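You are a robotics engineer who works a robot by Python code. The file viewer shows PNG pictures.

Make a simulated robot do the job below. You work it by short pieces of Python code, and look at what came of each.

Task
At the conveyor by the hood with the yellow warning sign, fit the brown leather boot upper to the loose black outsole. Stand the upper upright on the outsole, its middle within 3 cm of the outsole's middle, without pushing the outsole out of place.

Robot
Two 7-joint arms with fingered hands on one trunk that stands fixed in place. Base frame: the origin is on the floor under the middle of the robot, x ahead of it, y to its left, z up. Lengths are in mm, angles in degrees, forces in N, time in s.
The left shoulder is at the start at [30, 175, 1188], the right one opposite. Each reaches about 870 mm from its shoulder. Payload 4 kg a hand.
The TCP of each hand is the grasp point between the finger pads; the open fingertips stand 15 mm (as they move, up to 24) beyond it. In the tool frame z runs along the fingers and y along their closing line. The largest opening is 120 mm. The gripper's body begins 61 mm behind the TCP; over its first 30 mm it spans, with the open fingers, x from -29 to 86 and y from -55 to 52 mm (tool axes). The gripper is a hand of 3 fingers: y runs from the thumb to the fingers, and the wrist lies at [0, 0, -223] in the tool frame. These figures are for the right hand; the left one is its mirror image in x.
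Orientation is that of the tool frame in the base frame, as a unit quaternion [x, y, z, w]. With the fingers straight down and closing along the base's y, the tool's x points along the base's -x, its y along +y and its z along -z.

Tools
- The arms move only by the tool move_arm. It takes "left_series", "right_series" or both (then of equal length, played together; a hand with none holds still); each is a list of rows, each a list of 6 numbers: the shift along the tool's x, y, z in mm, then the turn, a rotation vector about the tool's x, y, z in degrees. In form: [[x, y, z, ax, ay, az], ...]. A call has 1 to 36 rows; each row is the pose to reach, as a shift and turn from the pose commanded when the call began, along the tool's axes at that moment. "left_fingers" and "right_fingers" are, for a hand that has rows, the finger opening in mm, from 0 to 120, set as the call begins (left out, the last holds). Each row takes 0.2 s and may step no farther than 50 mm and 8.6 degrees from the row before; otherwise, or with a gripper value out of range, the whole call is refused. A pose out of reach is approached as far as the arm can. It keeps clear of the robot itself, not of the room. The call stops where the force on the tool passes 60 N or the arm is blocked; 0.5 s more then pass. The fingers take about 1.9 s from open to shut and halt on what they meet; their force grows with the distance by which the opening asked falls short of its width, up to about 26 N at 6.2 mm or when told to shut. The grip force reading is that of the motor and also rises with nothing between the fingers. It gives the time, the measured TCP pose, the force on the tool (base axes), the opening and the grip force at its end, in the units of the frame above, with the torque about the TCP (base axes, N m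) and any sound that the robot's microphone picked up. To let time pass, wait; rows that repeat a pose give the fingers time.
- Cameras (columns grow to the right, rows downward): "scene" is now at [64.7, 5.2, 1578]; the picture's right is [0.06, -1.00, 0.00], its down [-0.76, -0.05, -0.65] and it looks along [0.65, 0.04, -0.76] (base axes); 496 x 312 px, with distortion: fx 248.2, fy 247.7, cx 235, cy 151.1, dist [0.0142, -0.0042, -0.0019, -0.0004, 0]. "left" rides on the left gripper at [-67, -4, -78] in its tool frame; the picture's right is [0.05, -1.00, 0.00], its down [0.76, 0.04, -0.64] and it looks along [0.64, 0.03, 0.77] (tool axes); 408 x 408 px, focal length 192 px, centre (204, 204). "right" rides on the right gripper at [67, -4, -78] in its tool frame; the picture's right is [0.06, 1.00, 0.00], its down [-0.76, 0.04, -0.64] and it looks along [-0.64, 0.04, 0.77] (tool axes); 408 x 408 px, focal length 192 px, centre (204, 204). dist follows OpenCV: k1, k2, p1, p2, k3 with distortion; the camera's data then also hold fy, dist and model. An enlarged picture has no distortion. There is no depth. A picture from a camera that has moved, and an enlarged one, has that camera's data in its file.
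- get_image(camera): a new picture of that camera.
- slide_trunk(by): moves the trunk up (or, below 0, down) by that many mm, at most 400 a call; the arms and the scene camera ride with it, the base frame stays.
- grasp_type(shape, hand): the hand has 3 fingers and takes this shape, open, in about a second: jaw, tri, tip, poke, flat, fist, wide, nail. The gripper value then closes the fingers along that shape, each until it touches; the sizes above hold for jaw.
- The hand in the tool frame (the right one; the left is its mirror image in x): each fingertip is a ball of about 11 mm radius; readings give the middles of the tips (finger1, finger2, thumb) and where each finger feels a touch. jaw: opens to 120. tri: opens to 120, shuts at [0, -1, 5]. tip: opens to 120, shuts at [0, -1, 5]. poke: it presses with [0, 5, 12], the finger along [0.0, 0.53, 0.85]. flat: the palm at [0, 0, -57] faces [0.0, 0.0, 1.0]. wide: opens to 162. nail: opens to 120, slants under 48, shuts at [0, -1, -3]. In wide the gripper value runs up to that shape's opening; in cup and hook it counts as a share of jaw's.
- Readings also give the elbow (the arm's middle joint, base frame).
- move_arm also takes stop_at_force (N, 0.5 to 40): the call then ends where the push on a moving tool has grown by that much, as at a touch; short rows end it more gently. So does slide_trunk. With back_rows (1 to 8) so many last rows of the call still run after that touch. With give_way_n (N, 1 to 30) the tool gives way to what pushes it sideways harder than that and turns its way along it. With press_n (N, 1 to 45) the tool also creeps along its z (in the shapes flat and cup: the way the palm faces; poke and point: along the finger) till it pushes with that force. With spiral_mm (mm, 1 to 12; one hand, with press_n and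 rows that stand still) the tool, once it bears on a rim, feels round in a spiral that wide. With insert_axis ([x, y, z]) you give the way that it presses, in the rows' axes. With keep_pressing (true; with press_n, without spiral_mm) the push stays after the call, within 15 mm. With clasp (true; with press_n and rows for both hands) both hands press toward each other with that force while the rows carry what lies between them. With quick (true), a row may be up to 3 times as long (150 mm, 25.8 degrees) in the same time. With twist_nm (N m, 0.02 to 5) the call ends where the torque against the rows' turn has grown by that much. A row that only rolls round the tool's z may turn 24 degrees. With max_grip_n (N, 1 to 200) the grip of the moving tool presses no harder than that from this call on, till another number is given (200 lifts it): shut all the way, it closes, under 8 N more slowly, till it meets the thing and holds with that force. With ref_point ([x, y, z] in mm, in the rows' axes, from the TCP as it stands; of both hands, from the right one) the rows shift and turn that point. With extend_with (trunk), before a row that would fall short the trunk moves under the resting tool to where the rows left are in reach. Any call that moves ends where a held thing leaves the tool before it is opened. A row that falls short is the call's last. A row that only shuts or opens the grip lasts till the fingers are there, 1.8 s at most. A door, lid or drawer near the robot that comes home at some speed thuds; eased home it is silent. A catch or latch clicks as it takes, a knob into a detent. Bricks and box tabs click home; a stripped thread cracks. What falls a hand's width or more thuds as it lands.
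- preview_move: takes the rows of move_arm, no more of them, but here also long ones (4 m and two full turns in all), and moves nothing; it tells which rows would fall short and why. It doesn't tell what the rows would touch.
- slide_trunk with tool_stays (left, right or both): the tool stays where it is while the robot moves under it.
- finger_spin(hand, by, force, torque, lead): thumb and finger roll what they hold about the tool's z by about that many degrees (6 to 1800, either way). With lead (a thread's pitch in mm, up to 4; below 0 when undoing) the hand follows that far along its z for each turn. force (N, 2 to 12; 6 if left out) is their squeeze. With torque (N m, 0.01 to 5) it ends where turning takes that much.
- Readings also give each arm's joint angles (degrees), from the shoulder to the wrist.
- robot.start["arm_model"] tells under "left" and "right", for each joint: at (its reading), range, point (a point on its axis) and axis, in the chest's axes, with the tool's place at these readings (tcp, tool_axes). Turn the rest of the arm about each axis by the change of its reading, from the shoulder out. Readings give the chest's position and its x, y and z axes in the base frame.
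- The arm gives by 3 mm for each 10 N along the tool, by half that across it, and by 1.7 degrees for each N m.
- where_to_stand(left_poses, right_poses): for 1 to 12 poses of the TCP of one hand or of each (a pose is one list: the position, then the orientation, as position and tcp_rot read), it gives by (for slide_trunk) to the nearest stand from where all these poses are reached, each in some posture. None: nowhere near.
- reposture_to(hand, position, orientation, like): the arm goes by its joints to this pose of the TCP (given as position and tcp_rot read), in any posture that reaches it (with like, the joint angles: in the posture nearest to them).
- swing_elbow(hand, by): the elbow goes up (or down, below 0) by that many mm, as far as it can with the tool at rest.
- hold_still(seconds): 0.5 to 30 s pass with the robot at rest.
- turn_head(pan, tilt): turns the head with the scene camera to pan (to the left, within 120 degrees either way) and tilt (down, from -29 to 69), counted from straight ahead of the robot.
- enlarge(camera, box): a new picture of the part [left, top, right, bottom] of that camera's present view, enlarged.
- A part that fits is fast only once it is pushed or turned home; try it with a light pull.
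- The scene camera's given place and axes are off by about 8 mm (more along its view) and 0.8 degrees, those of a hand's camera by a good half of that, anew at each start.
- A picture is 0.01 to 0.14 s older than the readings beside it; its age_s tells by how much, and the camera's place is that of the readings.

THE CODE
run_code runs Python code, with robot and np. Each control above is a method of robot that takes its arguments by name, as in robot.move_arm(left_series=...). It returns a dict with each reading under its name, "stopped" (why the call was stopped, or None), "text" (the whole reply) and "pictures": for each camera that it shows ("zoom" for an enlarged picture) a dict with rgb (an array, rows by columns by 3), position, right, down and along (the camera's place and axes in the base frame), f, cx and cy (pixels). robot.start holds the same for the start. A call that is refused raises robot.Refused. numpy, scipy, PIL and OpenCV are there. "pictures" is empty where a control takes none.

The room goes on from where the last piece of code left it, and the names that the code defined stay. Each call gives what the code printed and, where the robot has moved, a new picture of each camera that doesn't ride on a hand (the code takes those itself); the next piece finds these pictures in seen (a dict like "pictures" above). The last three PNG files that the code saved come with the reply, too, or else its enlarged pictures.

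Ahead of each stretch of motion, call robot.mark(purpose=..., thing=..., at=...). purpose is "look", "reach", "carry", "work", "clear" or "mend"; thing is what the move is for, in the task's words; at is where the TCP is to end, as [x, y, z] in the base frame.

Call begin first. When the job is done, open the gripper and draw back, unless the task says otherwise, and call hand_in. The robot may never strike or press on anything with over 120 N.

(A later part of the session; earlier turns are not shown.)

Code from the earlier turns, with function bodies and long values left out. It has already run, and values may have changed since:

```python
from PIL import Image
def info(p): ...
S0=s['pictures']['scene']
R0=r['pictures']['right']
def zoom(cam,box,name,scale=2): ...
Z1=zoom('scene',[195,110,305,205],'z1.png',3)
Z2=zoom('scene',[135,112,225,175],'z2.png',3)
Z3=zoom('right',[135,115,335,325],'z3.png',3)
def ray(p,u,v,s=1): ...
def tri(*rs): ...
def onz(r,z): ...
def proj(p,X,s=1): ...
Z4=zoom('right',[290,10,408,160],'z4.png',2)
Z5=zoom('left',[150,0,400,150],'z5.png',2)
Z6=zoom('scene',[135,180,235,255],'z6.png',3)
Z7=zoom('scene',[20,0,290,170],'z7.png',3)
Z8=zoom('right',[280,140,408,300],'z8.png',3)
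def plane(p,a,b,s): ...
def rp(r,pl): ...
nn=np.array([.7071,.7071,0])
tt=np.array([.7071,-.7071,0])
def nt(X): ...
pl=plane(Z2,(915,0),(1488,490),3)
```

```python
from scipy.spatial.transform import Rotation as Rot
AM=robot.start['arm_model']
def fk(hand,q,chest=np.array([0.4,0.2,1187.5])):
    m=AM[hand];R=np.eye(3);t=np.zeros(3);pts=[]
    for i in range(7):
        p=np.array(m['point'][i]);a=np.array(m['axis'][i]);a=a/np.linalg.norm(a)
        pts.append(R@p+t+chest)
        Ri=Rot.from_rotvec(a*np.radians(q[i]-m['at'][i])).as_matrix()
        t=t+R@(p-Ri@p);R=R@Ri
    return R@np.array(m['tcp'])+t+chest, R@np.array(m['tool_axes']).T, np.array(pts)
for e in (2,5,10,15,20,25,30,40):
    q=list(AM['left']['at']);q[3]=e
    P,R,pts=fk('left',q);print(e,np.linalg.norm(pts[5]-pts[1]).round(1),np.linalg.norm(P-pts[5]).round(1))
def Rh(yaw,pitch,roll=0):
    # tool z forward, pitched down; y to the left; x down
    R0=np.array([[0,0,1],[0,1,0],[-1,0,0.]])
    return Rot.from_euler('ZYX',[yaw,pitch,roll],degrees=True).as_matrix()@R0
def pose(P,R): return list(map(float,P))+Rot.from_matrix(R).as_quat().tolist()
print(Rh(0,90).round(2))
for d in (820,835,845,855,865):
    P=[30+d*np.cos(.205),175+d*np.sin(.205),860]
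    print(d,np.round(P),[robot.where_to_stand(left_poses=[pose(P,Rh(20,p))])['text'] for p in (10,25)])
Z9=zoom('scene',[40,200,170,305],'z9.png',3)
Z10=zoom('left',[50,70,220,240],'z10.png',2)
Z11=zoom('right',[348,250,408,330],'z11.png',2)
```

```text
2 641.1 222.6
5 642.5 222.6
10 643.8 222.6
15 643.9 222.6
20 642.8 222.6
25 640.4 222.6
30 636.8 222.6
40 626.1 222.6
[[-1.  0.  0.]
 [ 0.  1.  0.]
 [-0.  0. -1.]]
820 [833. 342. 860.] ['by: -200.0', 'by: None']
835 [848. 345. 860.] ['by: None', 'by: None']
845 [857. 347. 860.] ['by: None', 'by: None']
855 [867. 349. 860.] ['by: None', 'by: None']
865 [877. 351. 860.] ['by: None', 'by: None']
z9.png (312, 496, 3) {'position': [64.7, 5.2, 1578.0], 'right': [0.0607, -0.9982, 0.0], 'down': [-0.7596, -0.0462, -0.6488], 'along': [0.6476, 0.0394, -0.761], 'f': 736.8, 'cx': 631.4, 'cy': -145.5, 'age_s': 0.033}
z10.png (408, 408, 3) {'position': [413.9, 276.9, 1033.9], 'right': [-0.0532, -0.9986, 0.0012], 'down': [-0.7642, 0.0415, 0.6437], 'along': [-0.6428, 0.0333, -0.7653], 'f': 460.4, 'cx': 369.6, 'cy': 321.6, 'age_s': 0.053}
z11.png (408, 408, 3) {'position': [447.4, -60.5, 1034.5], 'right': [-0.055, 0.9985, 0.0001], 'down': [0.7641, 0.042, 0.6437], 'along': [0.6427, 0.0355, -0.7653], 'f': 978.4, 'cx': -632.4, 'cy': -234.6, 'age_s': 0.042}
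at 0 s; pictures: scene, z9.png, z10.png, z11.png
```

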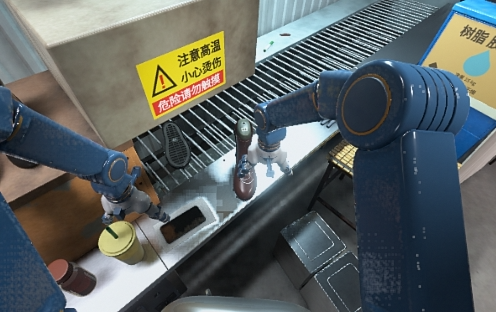

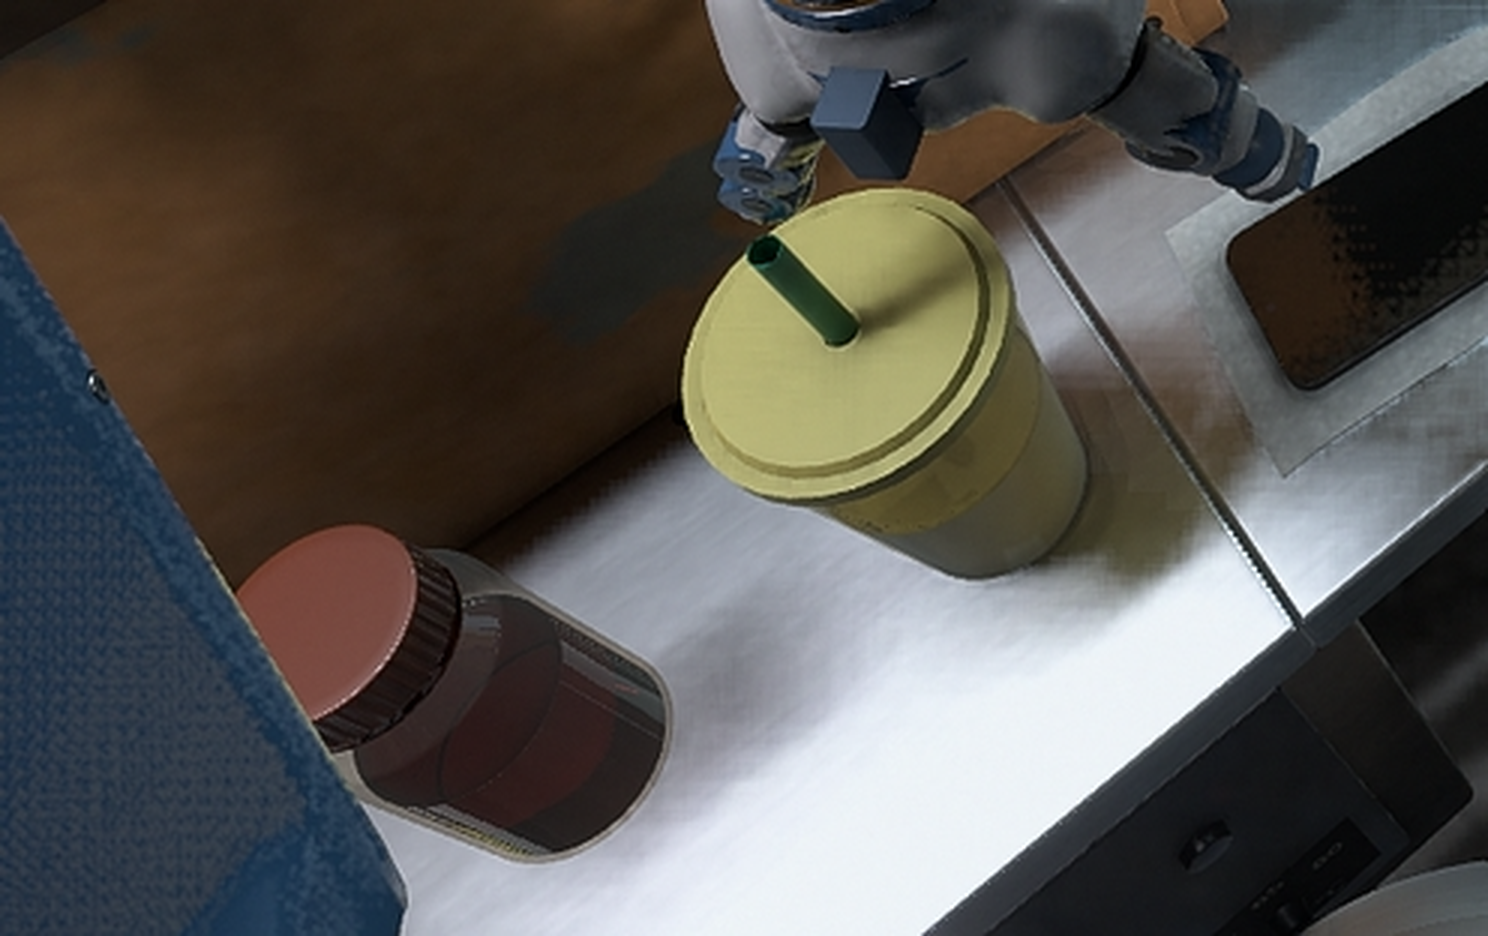

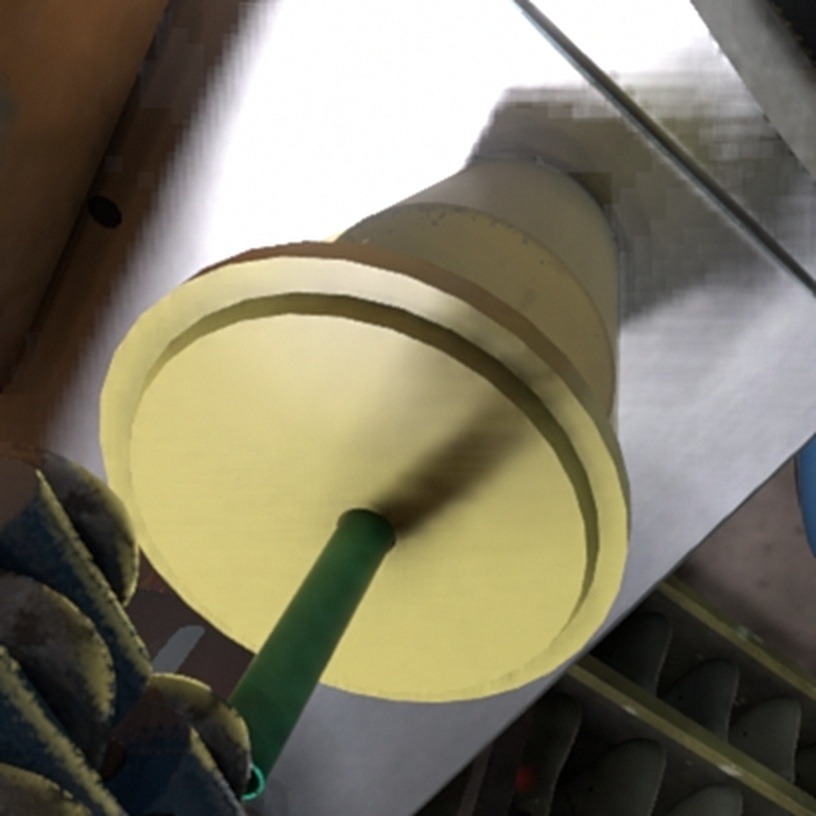

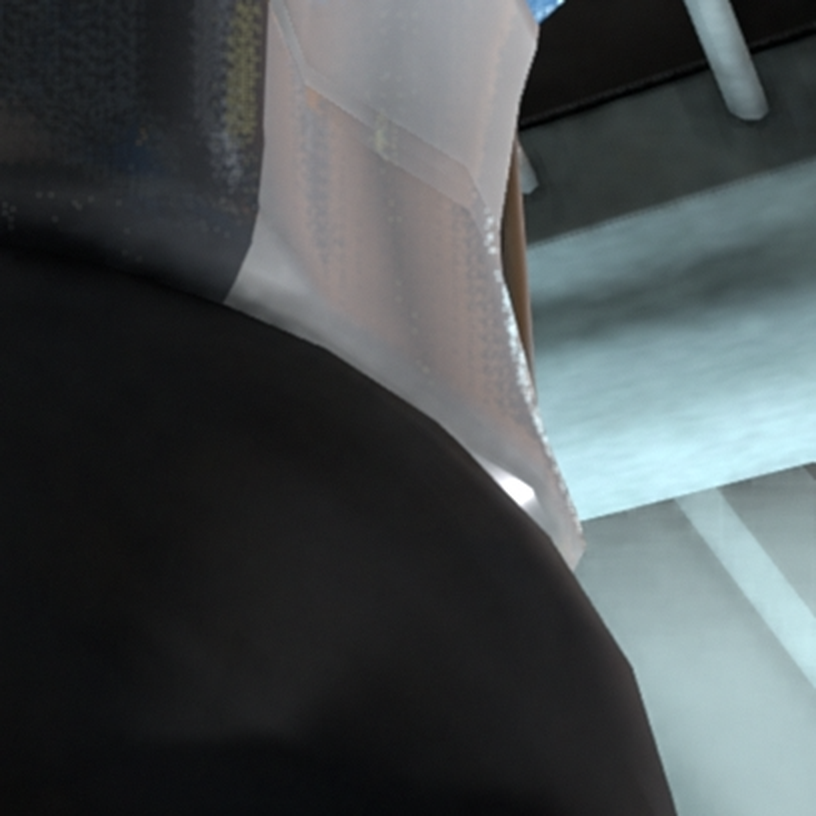

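```python
hp=plane(Z7,(490,825),(1290,402),3)
for uv in [(700,816),(810,816)]:
    print('hood lower bound',nt(rp(ray(Z11,*uv,2),hp)))
print('straw base',tri(ray(Z9,842,330,3),ray(Z10,366,530,2)))
print('straw top',tri(ray(Z9,765,250,3),ray(Z10,243,780,2)))
Z12=zoom('right',[0,250,100,350],'z12.png',2)
Z13=zoom('right',[200,260,300,340],'z13.png',2)
Z14=zoom('right',[368,300,408,360],'z14.png',2)
```

```text
hood lower bound [757.3 364.4 925.8]
hood lower bound [753.5 351.4 929.3]
straw base (array([316.6, 357.7, 878.5]), [1.1, 1.1])
straw top (array([315.2, 356.5, 943.4]), [1.3, 1.3])
z12.png (408, 408, 3) {'position': [447.4, -60.5, 1034.5], 'right': [-0.055, 0.9985, 0.0001], 'down': [0.7641, 0.042, 0.6437], 'along': [0.6427, 0.0355, -0.7653], 'f': 782.7, 'cx': 832.3, 'cy': -187.7, 'age_s': 0.042}
z13.png (408, 408, 3) {'position': [447.4, -60.5, 1034.5], 'right': [-0.055, 0.9985, 0.0001], 'down': [0.7641, 0.042, 0.6437], 'along': [0.6427, 0.0355, -0.7653], 'f': 782.7, 'cx': 16.3, 'cy': -187.7, 'age_s': 0.042}
z14.png (408, 408, 3) {'position': [447.4, -60.5, 1034.5], 'right': [-0.055, 0.9985, 0.0001], 'down': [0.7641, 0.042, 0.6437], 'along': [0.6427, 0.0355, -0.7653], 'f': 1304.5, 'cx': -979.2, 'cy': -652.8, 'age_s': 0.042}
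at 0 s; pictures: z12.png, z13.png, z14.png
```

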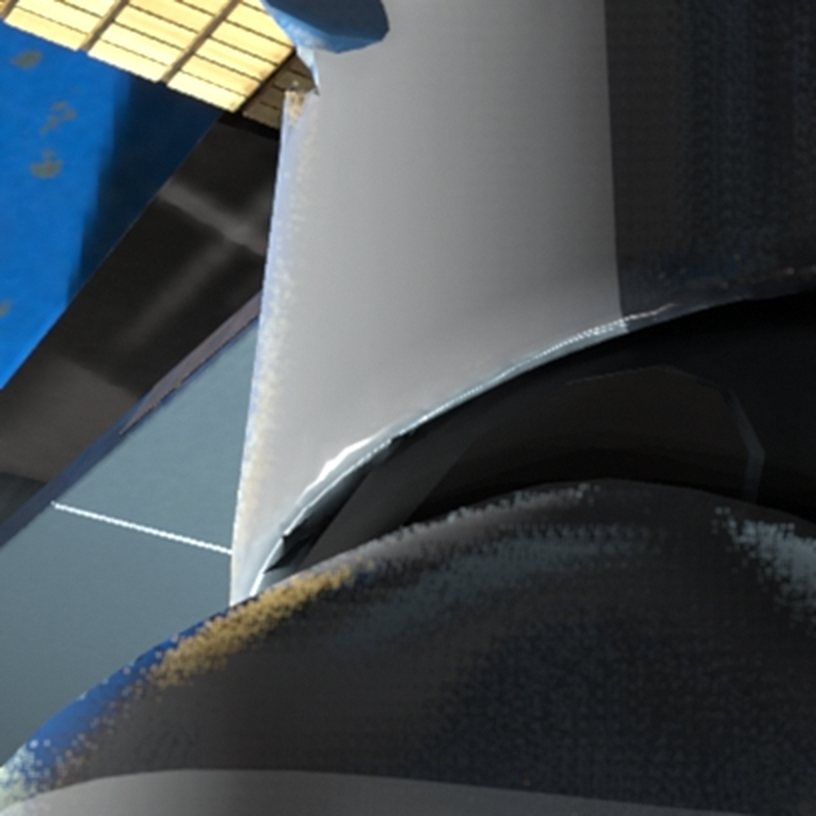

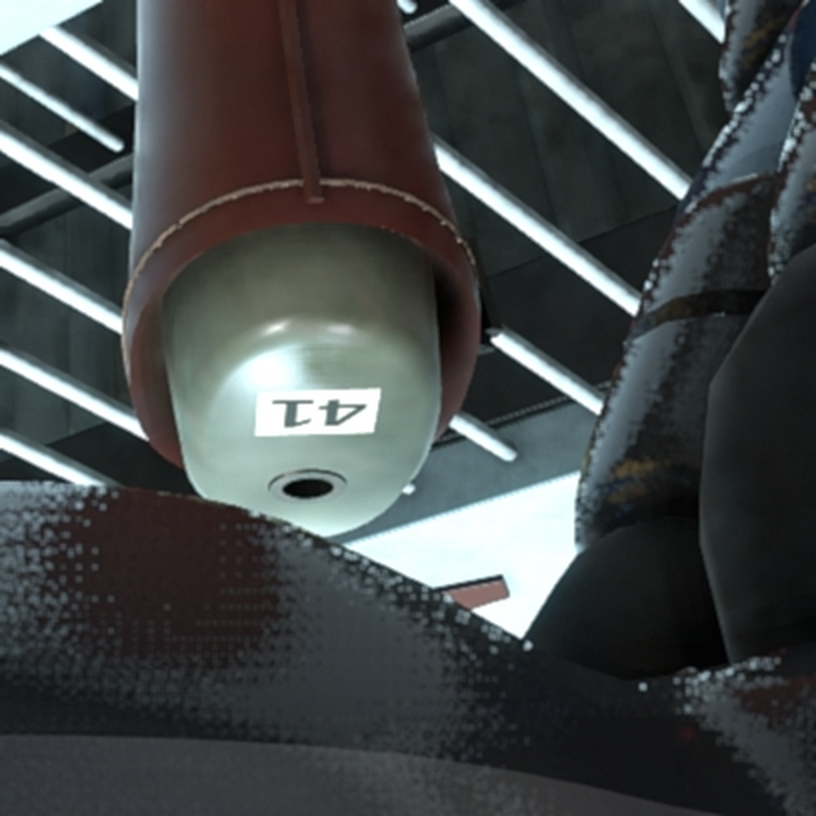

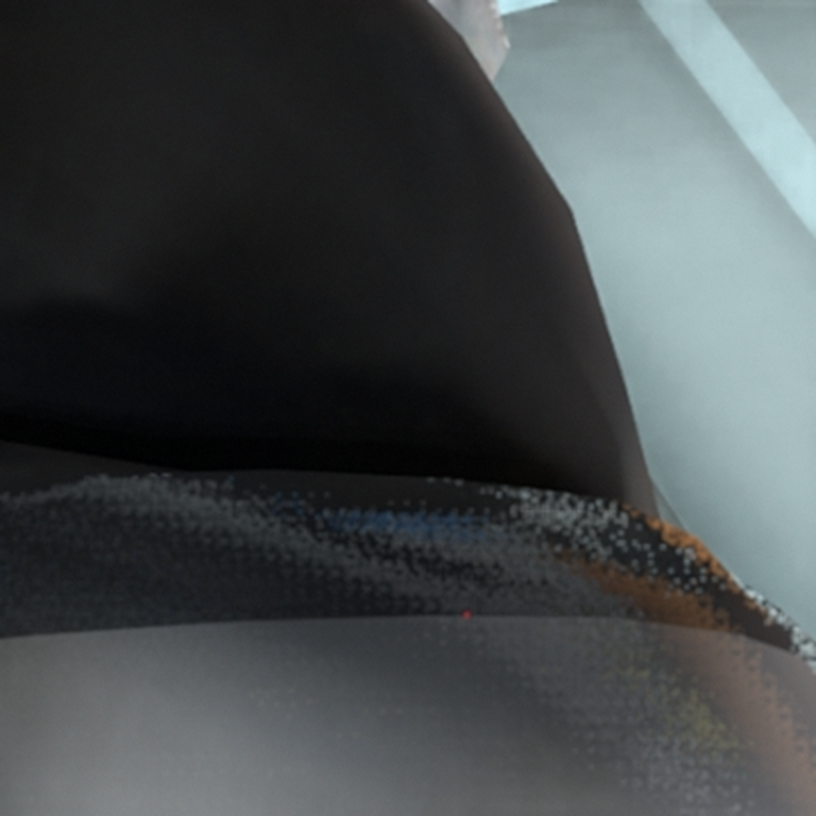

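```python
print('hood lower bound',nt(rp(ray(Z14,812,610,2),hp)))
for z in (950,1000,1050,1100):
    print(z,[nt(onz(ray(Z7,*uv,3),z)) for uv in [(490,825),(820,655),(1290,402)]])
for z in (780,820,860,900):
  for yaw,p in ((12,5),(20,5),(20,15),(20,25)):
    best=None
    for d in range(790,870,10):
        P=[30+d*np.cos(.205),175+d*np.sin(.205),z]
        t=robot.where_to_stand(left_poses=[pose(P,Rh(yaw,p))])
        if t['by'] is None: break
        best=(d,t['by'])
    print(z,yaw,p,best)
```

```text
hood lower bound [729.6 362.9 951.5]
950 [array([728.7,  86.9, 950. ]), array([726.9, 316.9, 950. ]), array([734.8, 769. , 950. ])]
1000 [array([ 674.6,   83.3, 1000. ]), array([ 672.9,  295.1, 1000. ]), array([ 680.2,  711.2, 1000. ])]
1050 [array([ 620.6,   79.8, 1050. ]), array([ 619. ,  273.2, 1050. ]), array([ 625.6,  653.4, 1050. ])]
1100 [array([ 566.4,   76.2, 1100. ]), array([ 565.1,  251.3, 1100. ]), array([ 571.1,  595.4, 1100. ])]
780 12 5 (800, -200.0)
780 20 5 (800, -200.0)
780 20 15 (800, -200.0)
780 20 25 (800, -200.0)
820 12 5 (810, -200.0)
820 20 5 (810, -200.0)
820 20 15 (810, -200.0)
820 20 25 (800, -200.0)
860 12 5 (820, -200.0)
860 20 5 (820, -200.0)
860 20 15 (810, -200.0)
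860 20 25 (800, -200.0)
900 12 5 (820, -200.0)
900 20 5 (820, -200.0)
900 20 15 (820, -200.0)
900 20 25 (810, -200.0)
at 0 s; pictures: scene
```

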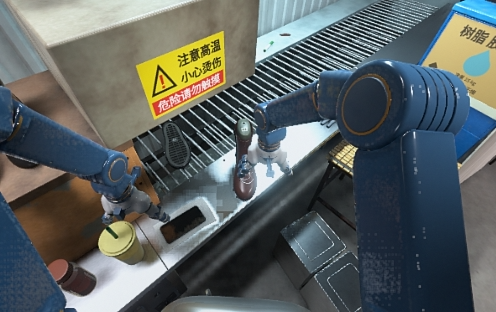

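```python
from scipy.spatial.transform import Slerp
st=robot.start
CMD={h:[np.array(st[h+'_position'],float),Rot.from_quat(st[h+'_tcp_rot']).as_matrix()] for h in ('left','right')}
def rows_of(h,poses):
    P0,R0=CMD[h]
    return [np.round(np.r_[R0.T@(np.array(P)-P0),Rot.from_matrix(R0.T@R).as_rotvec(degrees=True)],3).tolist() for P,R in poses]
def ease(u): return u*u*(3-2*u)
def line(h,P1,R1,n,via=None):
    P0,R0=CMD[h];sl=Slerp([0,1],Rot.from_matrix([R0,R1]));out=[]
    for i in range(1,n+1):
        u=ease(i/n)
        P=P0+(np.array(P1)-P0)*u if via is None else (1-u)**2*P0+2*u*(1-u)*np.array(via)+u*u*np.array(P1)
        out.append((P,sl(u).as_matrix()))
    return out
def show(r,hands=('left',)):
    print('stopped',r['stopped'],'clock',r['clock'],'chest',r['chest position'])
    for h in hands:
        R=Rot.from_quat(r[h+'_tcp_rot']).as_matrix()
        e=Rot.from_matrix(R@Rh(0,0).T).as_euler('ZYX',degrees=True)
        print(h,r[h+'_position'],'ypr',e.round(1),'F',r[h+'_contact_force'],'T',r[h+'_torque'],'open',r[h+'_opening'],'grip',r[h+'_finger_force'])
        print('  q',r[h+'_joint angles'],'elbow',r[h+'_elbow'],'tips',r[h+'_fingertips'])
LP=line('left',[575,-10,1130],Rh(7,10),18)
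RP=line('right',[370,-290,975],Rh(0,90),12);RP+= [RP[-1]]*6
pv=robot.preview_move(left_series=rows_of('left',LP),right_series=rows_of('right',RP))
print(pv['text']);print({k:v for k,v in pv.items() if k not in('text','pictures')})
```

```text
every row is in reach
left fingertips at the last pose, as now bent (base frame): [[574.0, 61.0, 1143.0], [569.0, 60.0, 1114.0], [587.0, -82.0, 1129.0]]
right fingertips at the last pose, as now bent (base frame): [[355.0, -221.0, 970.0], [385.0, -221.0, 970.0], [370.0, -363.0, 972.0]]
{'stopped': None, 'every row is in reach': '', 'left fingertips at the last pose, as now bent (base frame)': [[574.0, 61.0, 1143.0], [569.0, 60.0, 1114.0], [587.0, -82.0, 1129.0]], 'right fingertips at the last pose, as now bent (base frame)': [[355.0, -221.0, 970.0], [385.0, -221.0, 970.0], [370.0, -363.0, 972.0]]}
at 0 s; pictures: scene
```

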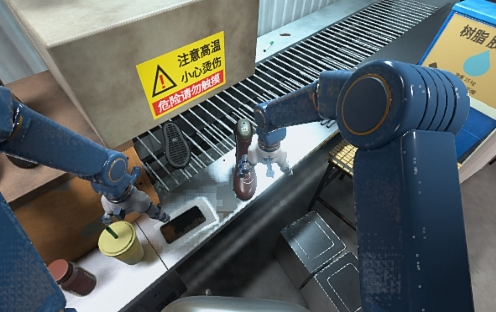

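```python
def go(left=None,right=None,**kw):
    a={}
    if left: a['left_series']=rows_of('left',left)
    if right: a['right_series']=rows_of('right',right)
    r=robot.move_arm(**a,**kw)
    for h,p in (('left',left),('right',right)):
        if p:
            if r['stopped'] is None: CMD[h]=[np.array(p[-1][0],float),p[-1][1]]
            else: CMD[h]=[np.array(r[h+'_position'],float),Rot.from_quat(r[h+'_tcp_rot']).as_matrix()]
    return r
robot.mark(purpose="reach",thing="brown leather boot upper",at=[575,-10,1130])
r=go(LP,RP);show(r,('left','right'));print(r['text'])
L1=robot.get_image(camera='left')['pictures']['left'];print(info(L1))
Image.fromarray(L1['rgb']).resize((1224,1224),Image.LANCZOS).save('l1.png')
```

```text
stopped None clock 4.7 chest [0.5, 0.4, 1187.8]
left [574.9, -11.9, 1128.8] ypr [ 7.1 10.2 -0.1] F [-0.1, -0.7, -0.5] T [-0.02, -0.02, -0.01] open 120.0 grip 0.0
  q [-74.3, 67.7, -54.2, 118.2, 44.7, -40.2, 98.9] elbow [147.3, -69.5, 1389.0] tips [[-14.6, 71.3, 5.4], [14.9, 71.7, 5.6], [0.2, -72.1, 2.8]]
solution.py:74: UserWarning: Gimbal lock detected. Setting third angle to zero since it is not possible to uniquely determine all angles.
right [367.3, -288.9, 974.8] ypr [ 0. 90.  0.] F [0.1, -0.7, -0.4] T [-0.02, -0.01, -0.01] open 120.3 grip 0.0
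  q [6.7, 23.4, -12.3, 125.7, -30.8, 28.7, -80.9] elbow [193.1, -302.5, 1453.1] tips [[15.1, 70.6, 4.5], [-15.6, 69.9, 5.6], [-0.1, -72.1, 4.0]]
clock: 4.7
left_position: [574.9, -11.9, 1128.8]
left_tcp_rot: [-0.048, 0.766, 0.039, 0.64]
left_contact_force: [-0.1, -0.7, -0.5]
left_torque: [-0.02, -0.02, -0.01]
left_opening: 120.0
left_finger_force: 0.0
left_shape: jaw
left_fingertips: [[-14.6, 71.3, 5.4], [14.9, 71.7, 5.6], [0.2, -72.1, 2.8]]
left_joint angles: [-74.3, 67.7, -54.2, 118.2, 44.7, -40.2, 98.9]
left_elbow: [147.3, -69.5, 1389.0]
right_position: [367.3, -288.9, 974.8]
right_tcp_rot: [0.0, 1.0, 0.0, 0.0]
right_contact_force: [0.1, -0.7, -0.4]
right_torque: [-0.02, -0.01, -0.01]
right_opening: 120.3
right_finger_force: 0.0
right_shape: jaw
right_fingertips: [[15.1, 70.6, 4.5], [-15.6, 69.9, 5.6], [-0.1, -72.1, 4.0]]
right_joint angles: [6.7, 23.4, -12.3, 125.7, -30.8, 28.7, -80.9]
right_elbow: [193.1, -302.5, 1453.1]
left joints allow a turn about the tool's z of: [50.0, -200.0]
right joints allow a turn about the tool's z of: [190.0, -110.0]
trunk travel left (down, up): [-250.0, 290.0]
chest position: [0.5, 0.4, 1187.8]
chest axes: [[1.0, 0.0003, -0.0005], [-0.0003, 1.0, -0.0002], [0.0005, 0.0002, 1.0]]
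head pan, tilt: [3.5, 49.5]
{'position': [511.1, -23.7, 1208.7], 'right': [0.1126, -0.9923, -0.0515], 'down': [-0.768, -0.0541, -0.6382], 'along': [0.6305, 0.1114, -0.7682], 'f': 191.8, 'cx': 204.0, 'cy': 204.0, 'age_s': 0.044}
at 5 s; pictures: scene, l1.png
```

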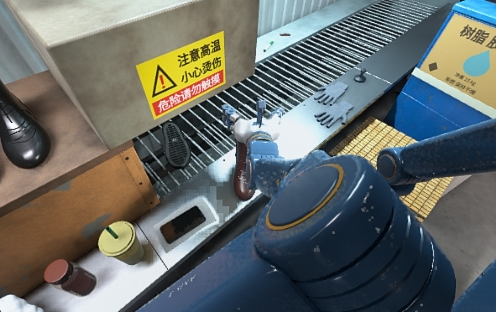

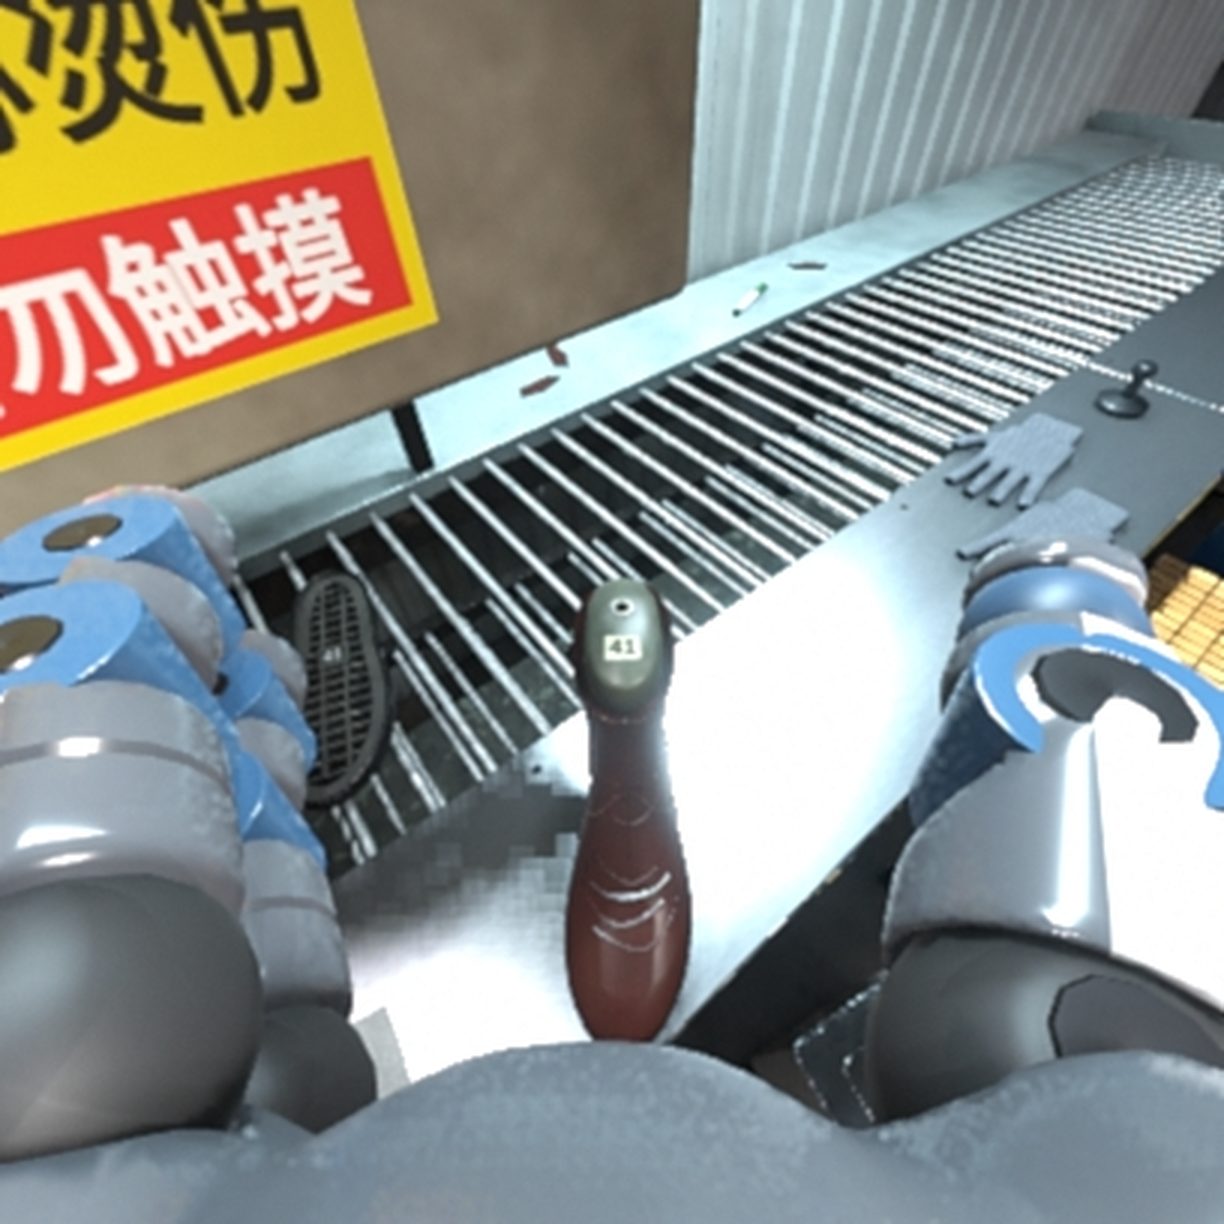

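```python
A1=zoom('left',[70,180,170,280],'a1.png',3)
A2=zoom('left',[125,185,295,355],'a2.png',3)
A3=zoom('left',[90,30,250,190],'a3.png',3)
```

```text
a1.png (408, 408, 3) {'position': [511.1, -23.7, 1208.7], 'right': [0.1126, -0.9923, -0.0515], 'down': [-0.768, -0.0541, -0.6382], 'along': [0.6305, 0.1114, -0.7682], 'f': 782.7, 'cx': 546.7, 'cy': 97.9, 'age_s': 0.044}
a2.png (408, 408, 3) {'position': [511.1, -23.7, 1208.7], 'right': [0.1126, -0.9923, -0.0515], 'down': [-0.768, -0.0541, -0.6382], 'along': [0.6305, 0.1114, -0.7682], 'f': 460.4, 'cx': 189.6, 'cy': 45.6, 'age_s': 0.044}
a3.png (408, 408, 3) {'position': [511.1, -23.7, 1208.7], 'right': [0.1126, -0.9923, -0.0515], 'down': [-0.768, -0.0541, -0.6382], 'along': [0.6305, 0.1114, -0.7682], 'f': 489.2, 'cx': 290.7, 'cy': 443.7, 'age_s': 0.044}
at 5 s; pictures: a1.png, a2.png, a3.png
```

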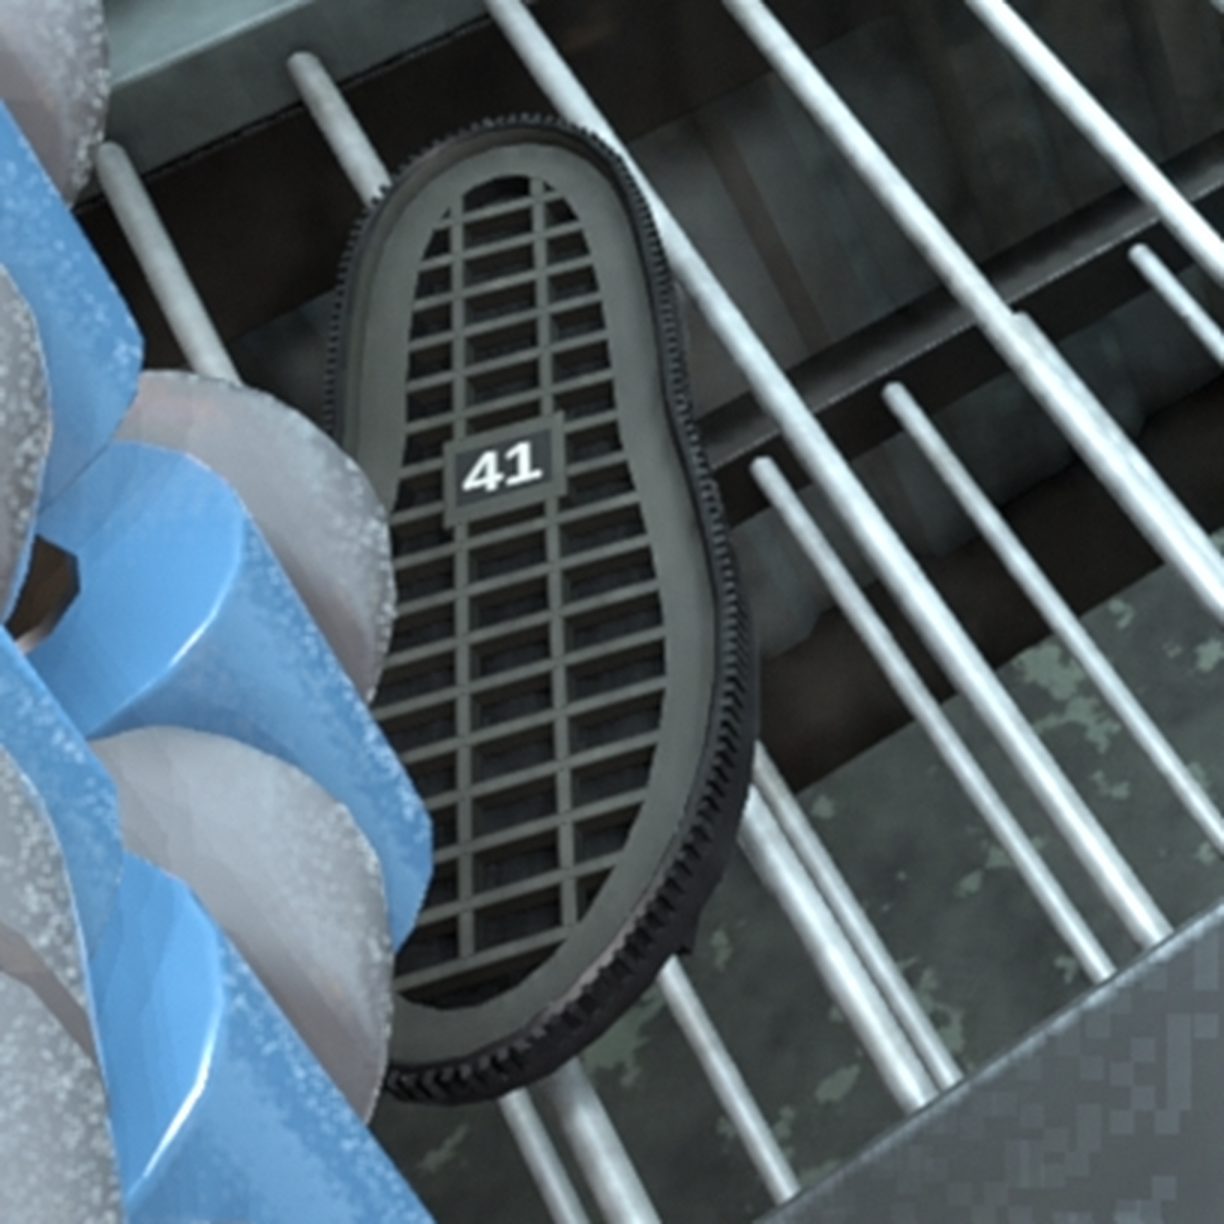

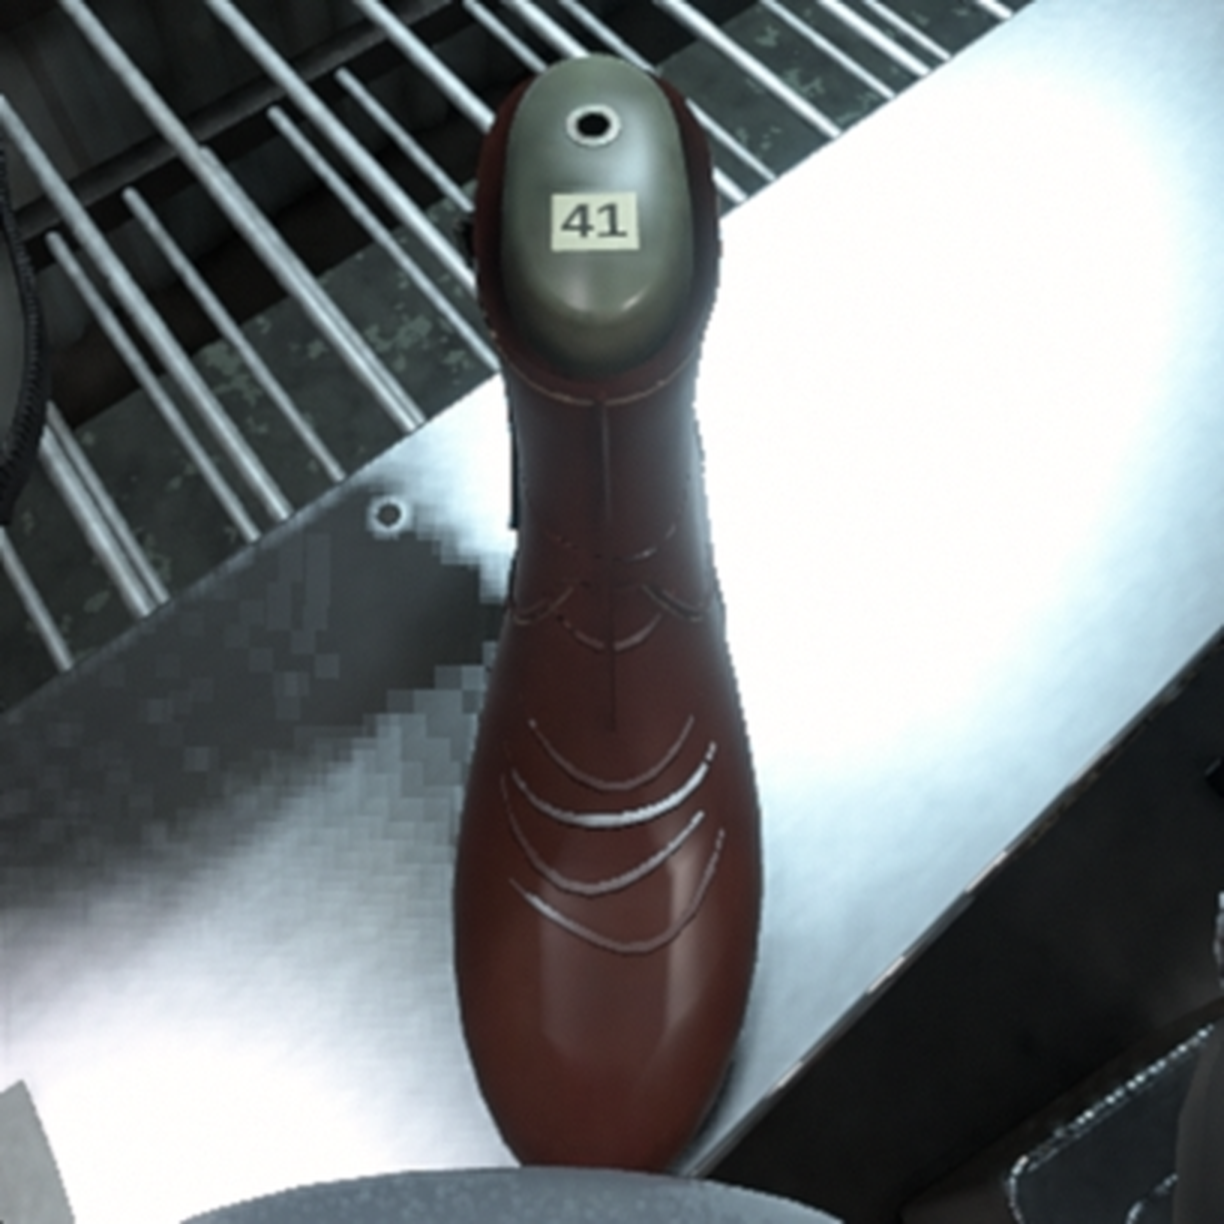

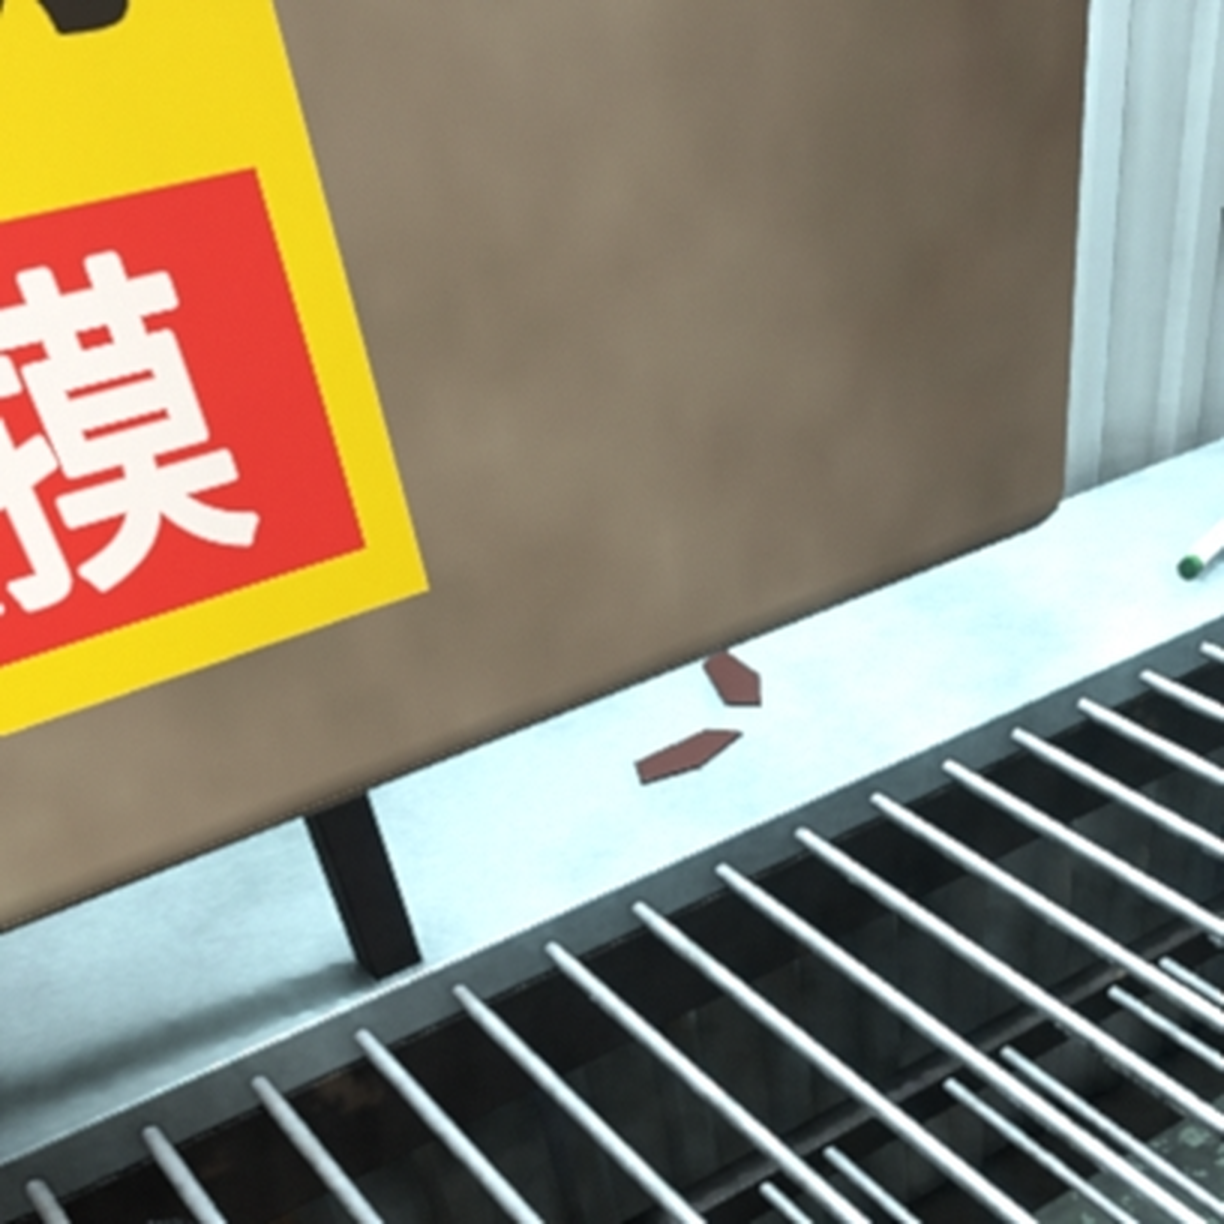

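```python
def T(name,*obs):
    X,e=tri(*[ray(p,u,v,s) for p,u,v,s in obs]);print(name,X,e,'nt',nt(X));return X
T('sole label',(Z2,662,411,3),(A1,503,468,3))
T('sole grid toe',(Z2,732,744,3),(A1,466,964,3))
T('sole grid heel',(Z2,622,197,3),(A1,536,196,3))
T('sign corner',(Z7,1128,455,3),(A3,428,589,3))
T('red corner',(Z7,1114,378,3),(A3,256,168,3))
T('hood corner',(Z7,1289,400,3),(A3,1058,508,3))
T('hole',(Z1,681,127,3),(A2,593,124,3));T('hole RL',(Z3,627,1135,3),(A2,593,124,3))
T('label',(Z1,689,189,3),(A2,595,221,3));T('label RL',(Z3,635,1081,3),(A2,595,221,3))
T('collar',(Z1,697,308,3),(A2,603,403,3));T('collar RL',(Z3,632,918,3),(A2,603,403,3))
T('screw',(Z1,489,494,3),(A2,388,514,3));T('screw RL',(Z3,778,581,3),(A2,388,514,3))
T('seam end RL',(Z3,593,503,3),(A2,613,728,3))
T('crease5 RL',(Z3,596,587,3),(A2,611,648,3))
T('crease6 RL',(Z3,602,680,3),(A2,608,557,3))
```

```text
sole label [821.3 326.6 743.4] [4.6, 4.6] nt [811.7 349.8 743.4]
sole grid toe [691.5 276.2 747.2] [4.4, 4.4] nt [684.3 293.7 747.2]
sole grid heel [919.  362.8 737.3] [5.9, 5.9] nt [906.4 393.3 737.3]
sign corner [ 744.9   78.5 1109.1] [2.7, 2.7] nt [ 582.2  471.2 1109.1]
red corner [ 738.8   83.9 1163.8] [1.7, 1.7] nt [ 581.7  463.1 1163.8]
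hood corner [ 884.4  -18.2 1064. ] [0.0, 0.0] nt [ 612.5  638.2 1064. ]
hole [722.6  10.8 960. ] [4.2, 4.2] nt [518.6 503.3 960. ]
hole RL [760.2  10.9 912.3] [2.2, 2.2] nt [545.2 529.8 912.3]
label [696.5   7.3 955.5] [3.3, 3.3] nt [497.7 487.3 955.5]
label RL [726.1   7.  913.1] [2.1, 2.1] nt [518.4 508.5 913.1]
collar [664.7   2.9 927.6] [2.6, 2.6] nt [472.1 468.  927.6]
collar RL [682.3   1.2 895.2] [2.1, 2.1] nt [483.3 481.6 895.2]
screw [708.9  88.4 755.8] [2.6, 2.6] nt [563.8 438.8 755.8]
screw RL [718.   85.9 736.8] [5.1, 5.1] nt [568.4 447.  736.8]
seam end RL [629.9  -4.9 806.7] [3.1, 3.1] nt [441.9 448.9 806.7]
crease5 RL [647.   -3.1 820.6] [3.1, 3.1] nt [455.3 459.7 820.6]
crease6 RL [ 6.670e+02 -4.000e-01  8.352e+02] [2.8, 2.8] nt [471.4 471.9 835.2]
at 5 s; pictures: none, as the robot has not moved
```

```python
T('box corner',(S0,943,632,3),(R0,1043-816,265,2))
T('box corner2',(S0,1038,742,3),(R0,924-816,132,2))
T('box corner3',(S0,840,695,3),(R0,1137-816,198,2))
B1=zoom('scene',[130,95,310,225],'b1.png',3)
B2=zoom('left',[230,110,408,288],'b2.png',3)
B3=zoom('scene',[270,40,420,150],'b3.png',3)
```

```text
box corner [ 729.5 -392.   308.7] [6.6, 6.6] nt [238.6 793.  308.7]
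box corner2 [ 529.8 -514.9  324.6] [6.3, 6.3] nt [ 10.5 738.7 324.6]
box corner3 [ 600.3 -198.6  312.9] [0.0, 0.0] nt [284.  564.9 312.9]
b1.png (312, 496, 3) {'position': [64.9, 5.3, 1578.2], 'right': [0.0607, -0.9982, 0.0001], 'down': [-0.7597, -0.0462, -0.6487], 'along': [0.6475, 0.0392, -0.7611], 'f': 594.2, 'cx': 283.4, 'cy': 134.2, 'age_s': 0.025}
b2.png (408, 408, 3) {'position': [511.1, -23.7, 1208.7], 'right': [0.1126, -0.9923, -0.0515], 'down': [-0.768, -0.0541, -0.6382], 'along': [0.6305, 0.1114, -0.7682], 'f': 439.7, 'cx': -59.6, 'cy': 215.5, 'age_s': 0.044}
b3.png (312, 496, 3) {'position': [64.9, 5.3, 1578.2], 'right': [0.0607, -0.9982, 0.0001], 'down': [-0.7597, -0.0462, -0.6487], 'along': [0.6475, 0.0392, -0.7611], 'f': 703.8, 'cx': -62.4, 'cy': 313.9, 'age_s': 0.025}
at 5 s; pictures: b1.png, b2.png, b3.png
```

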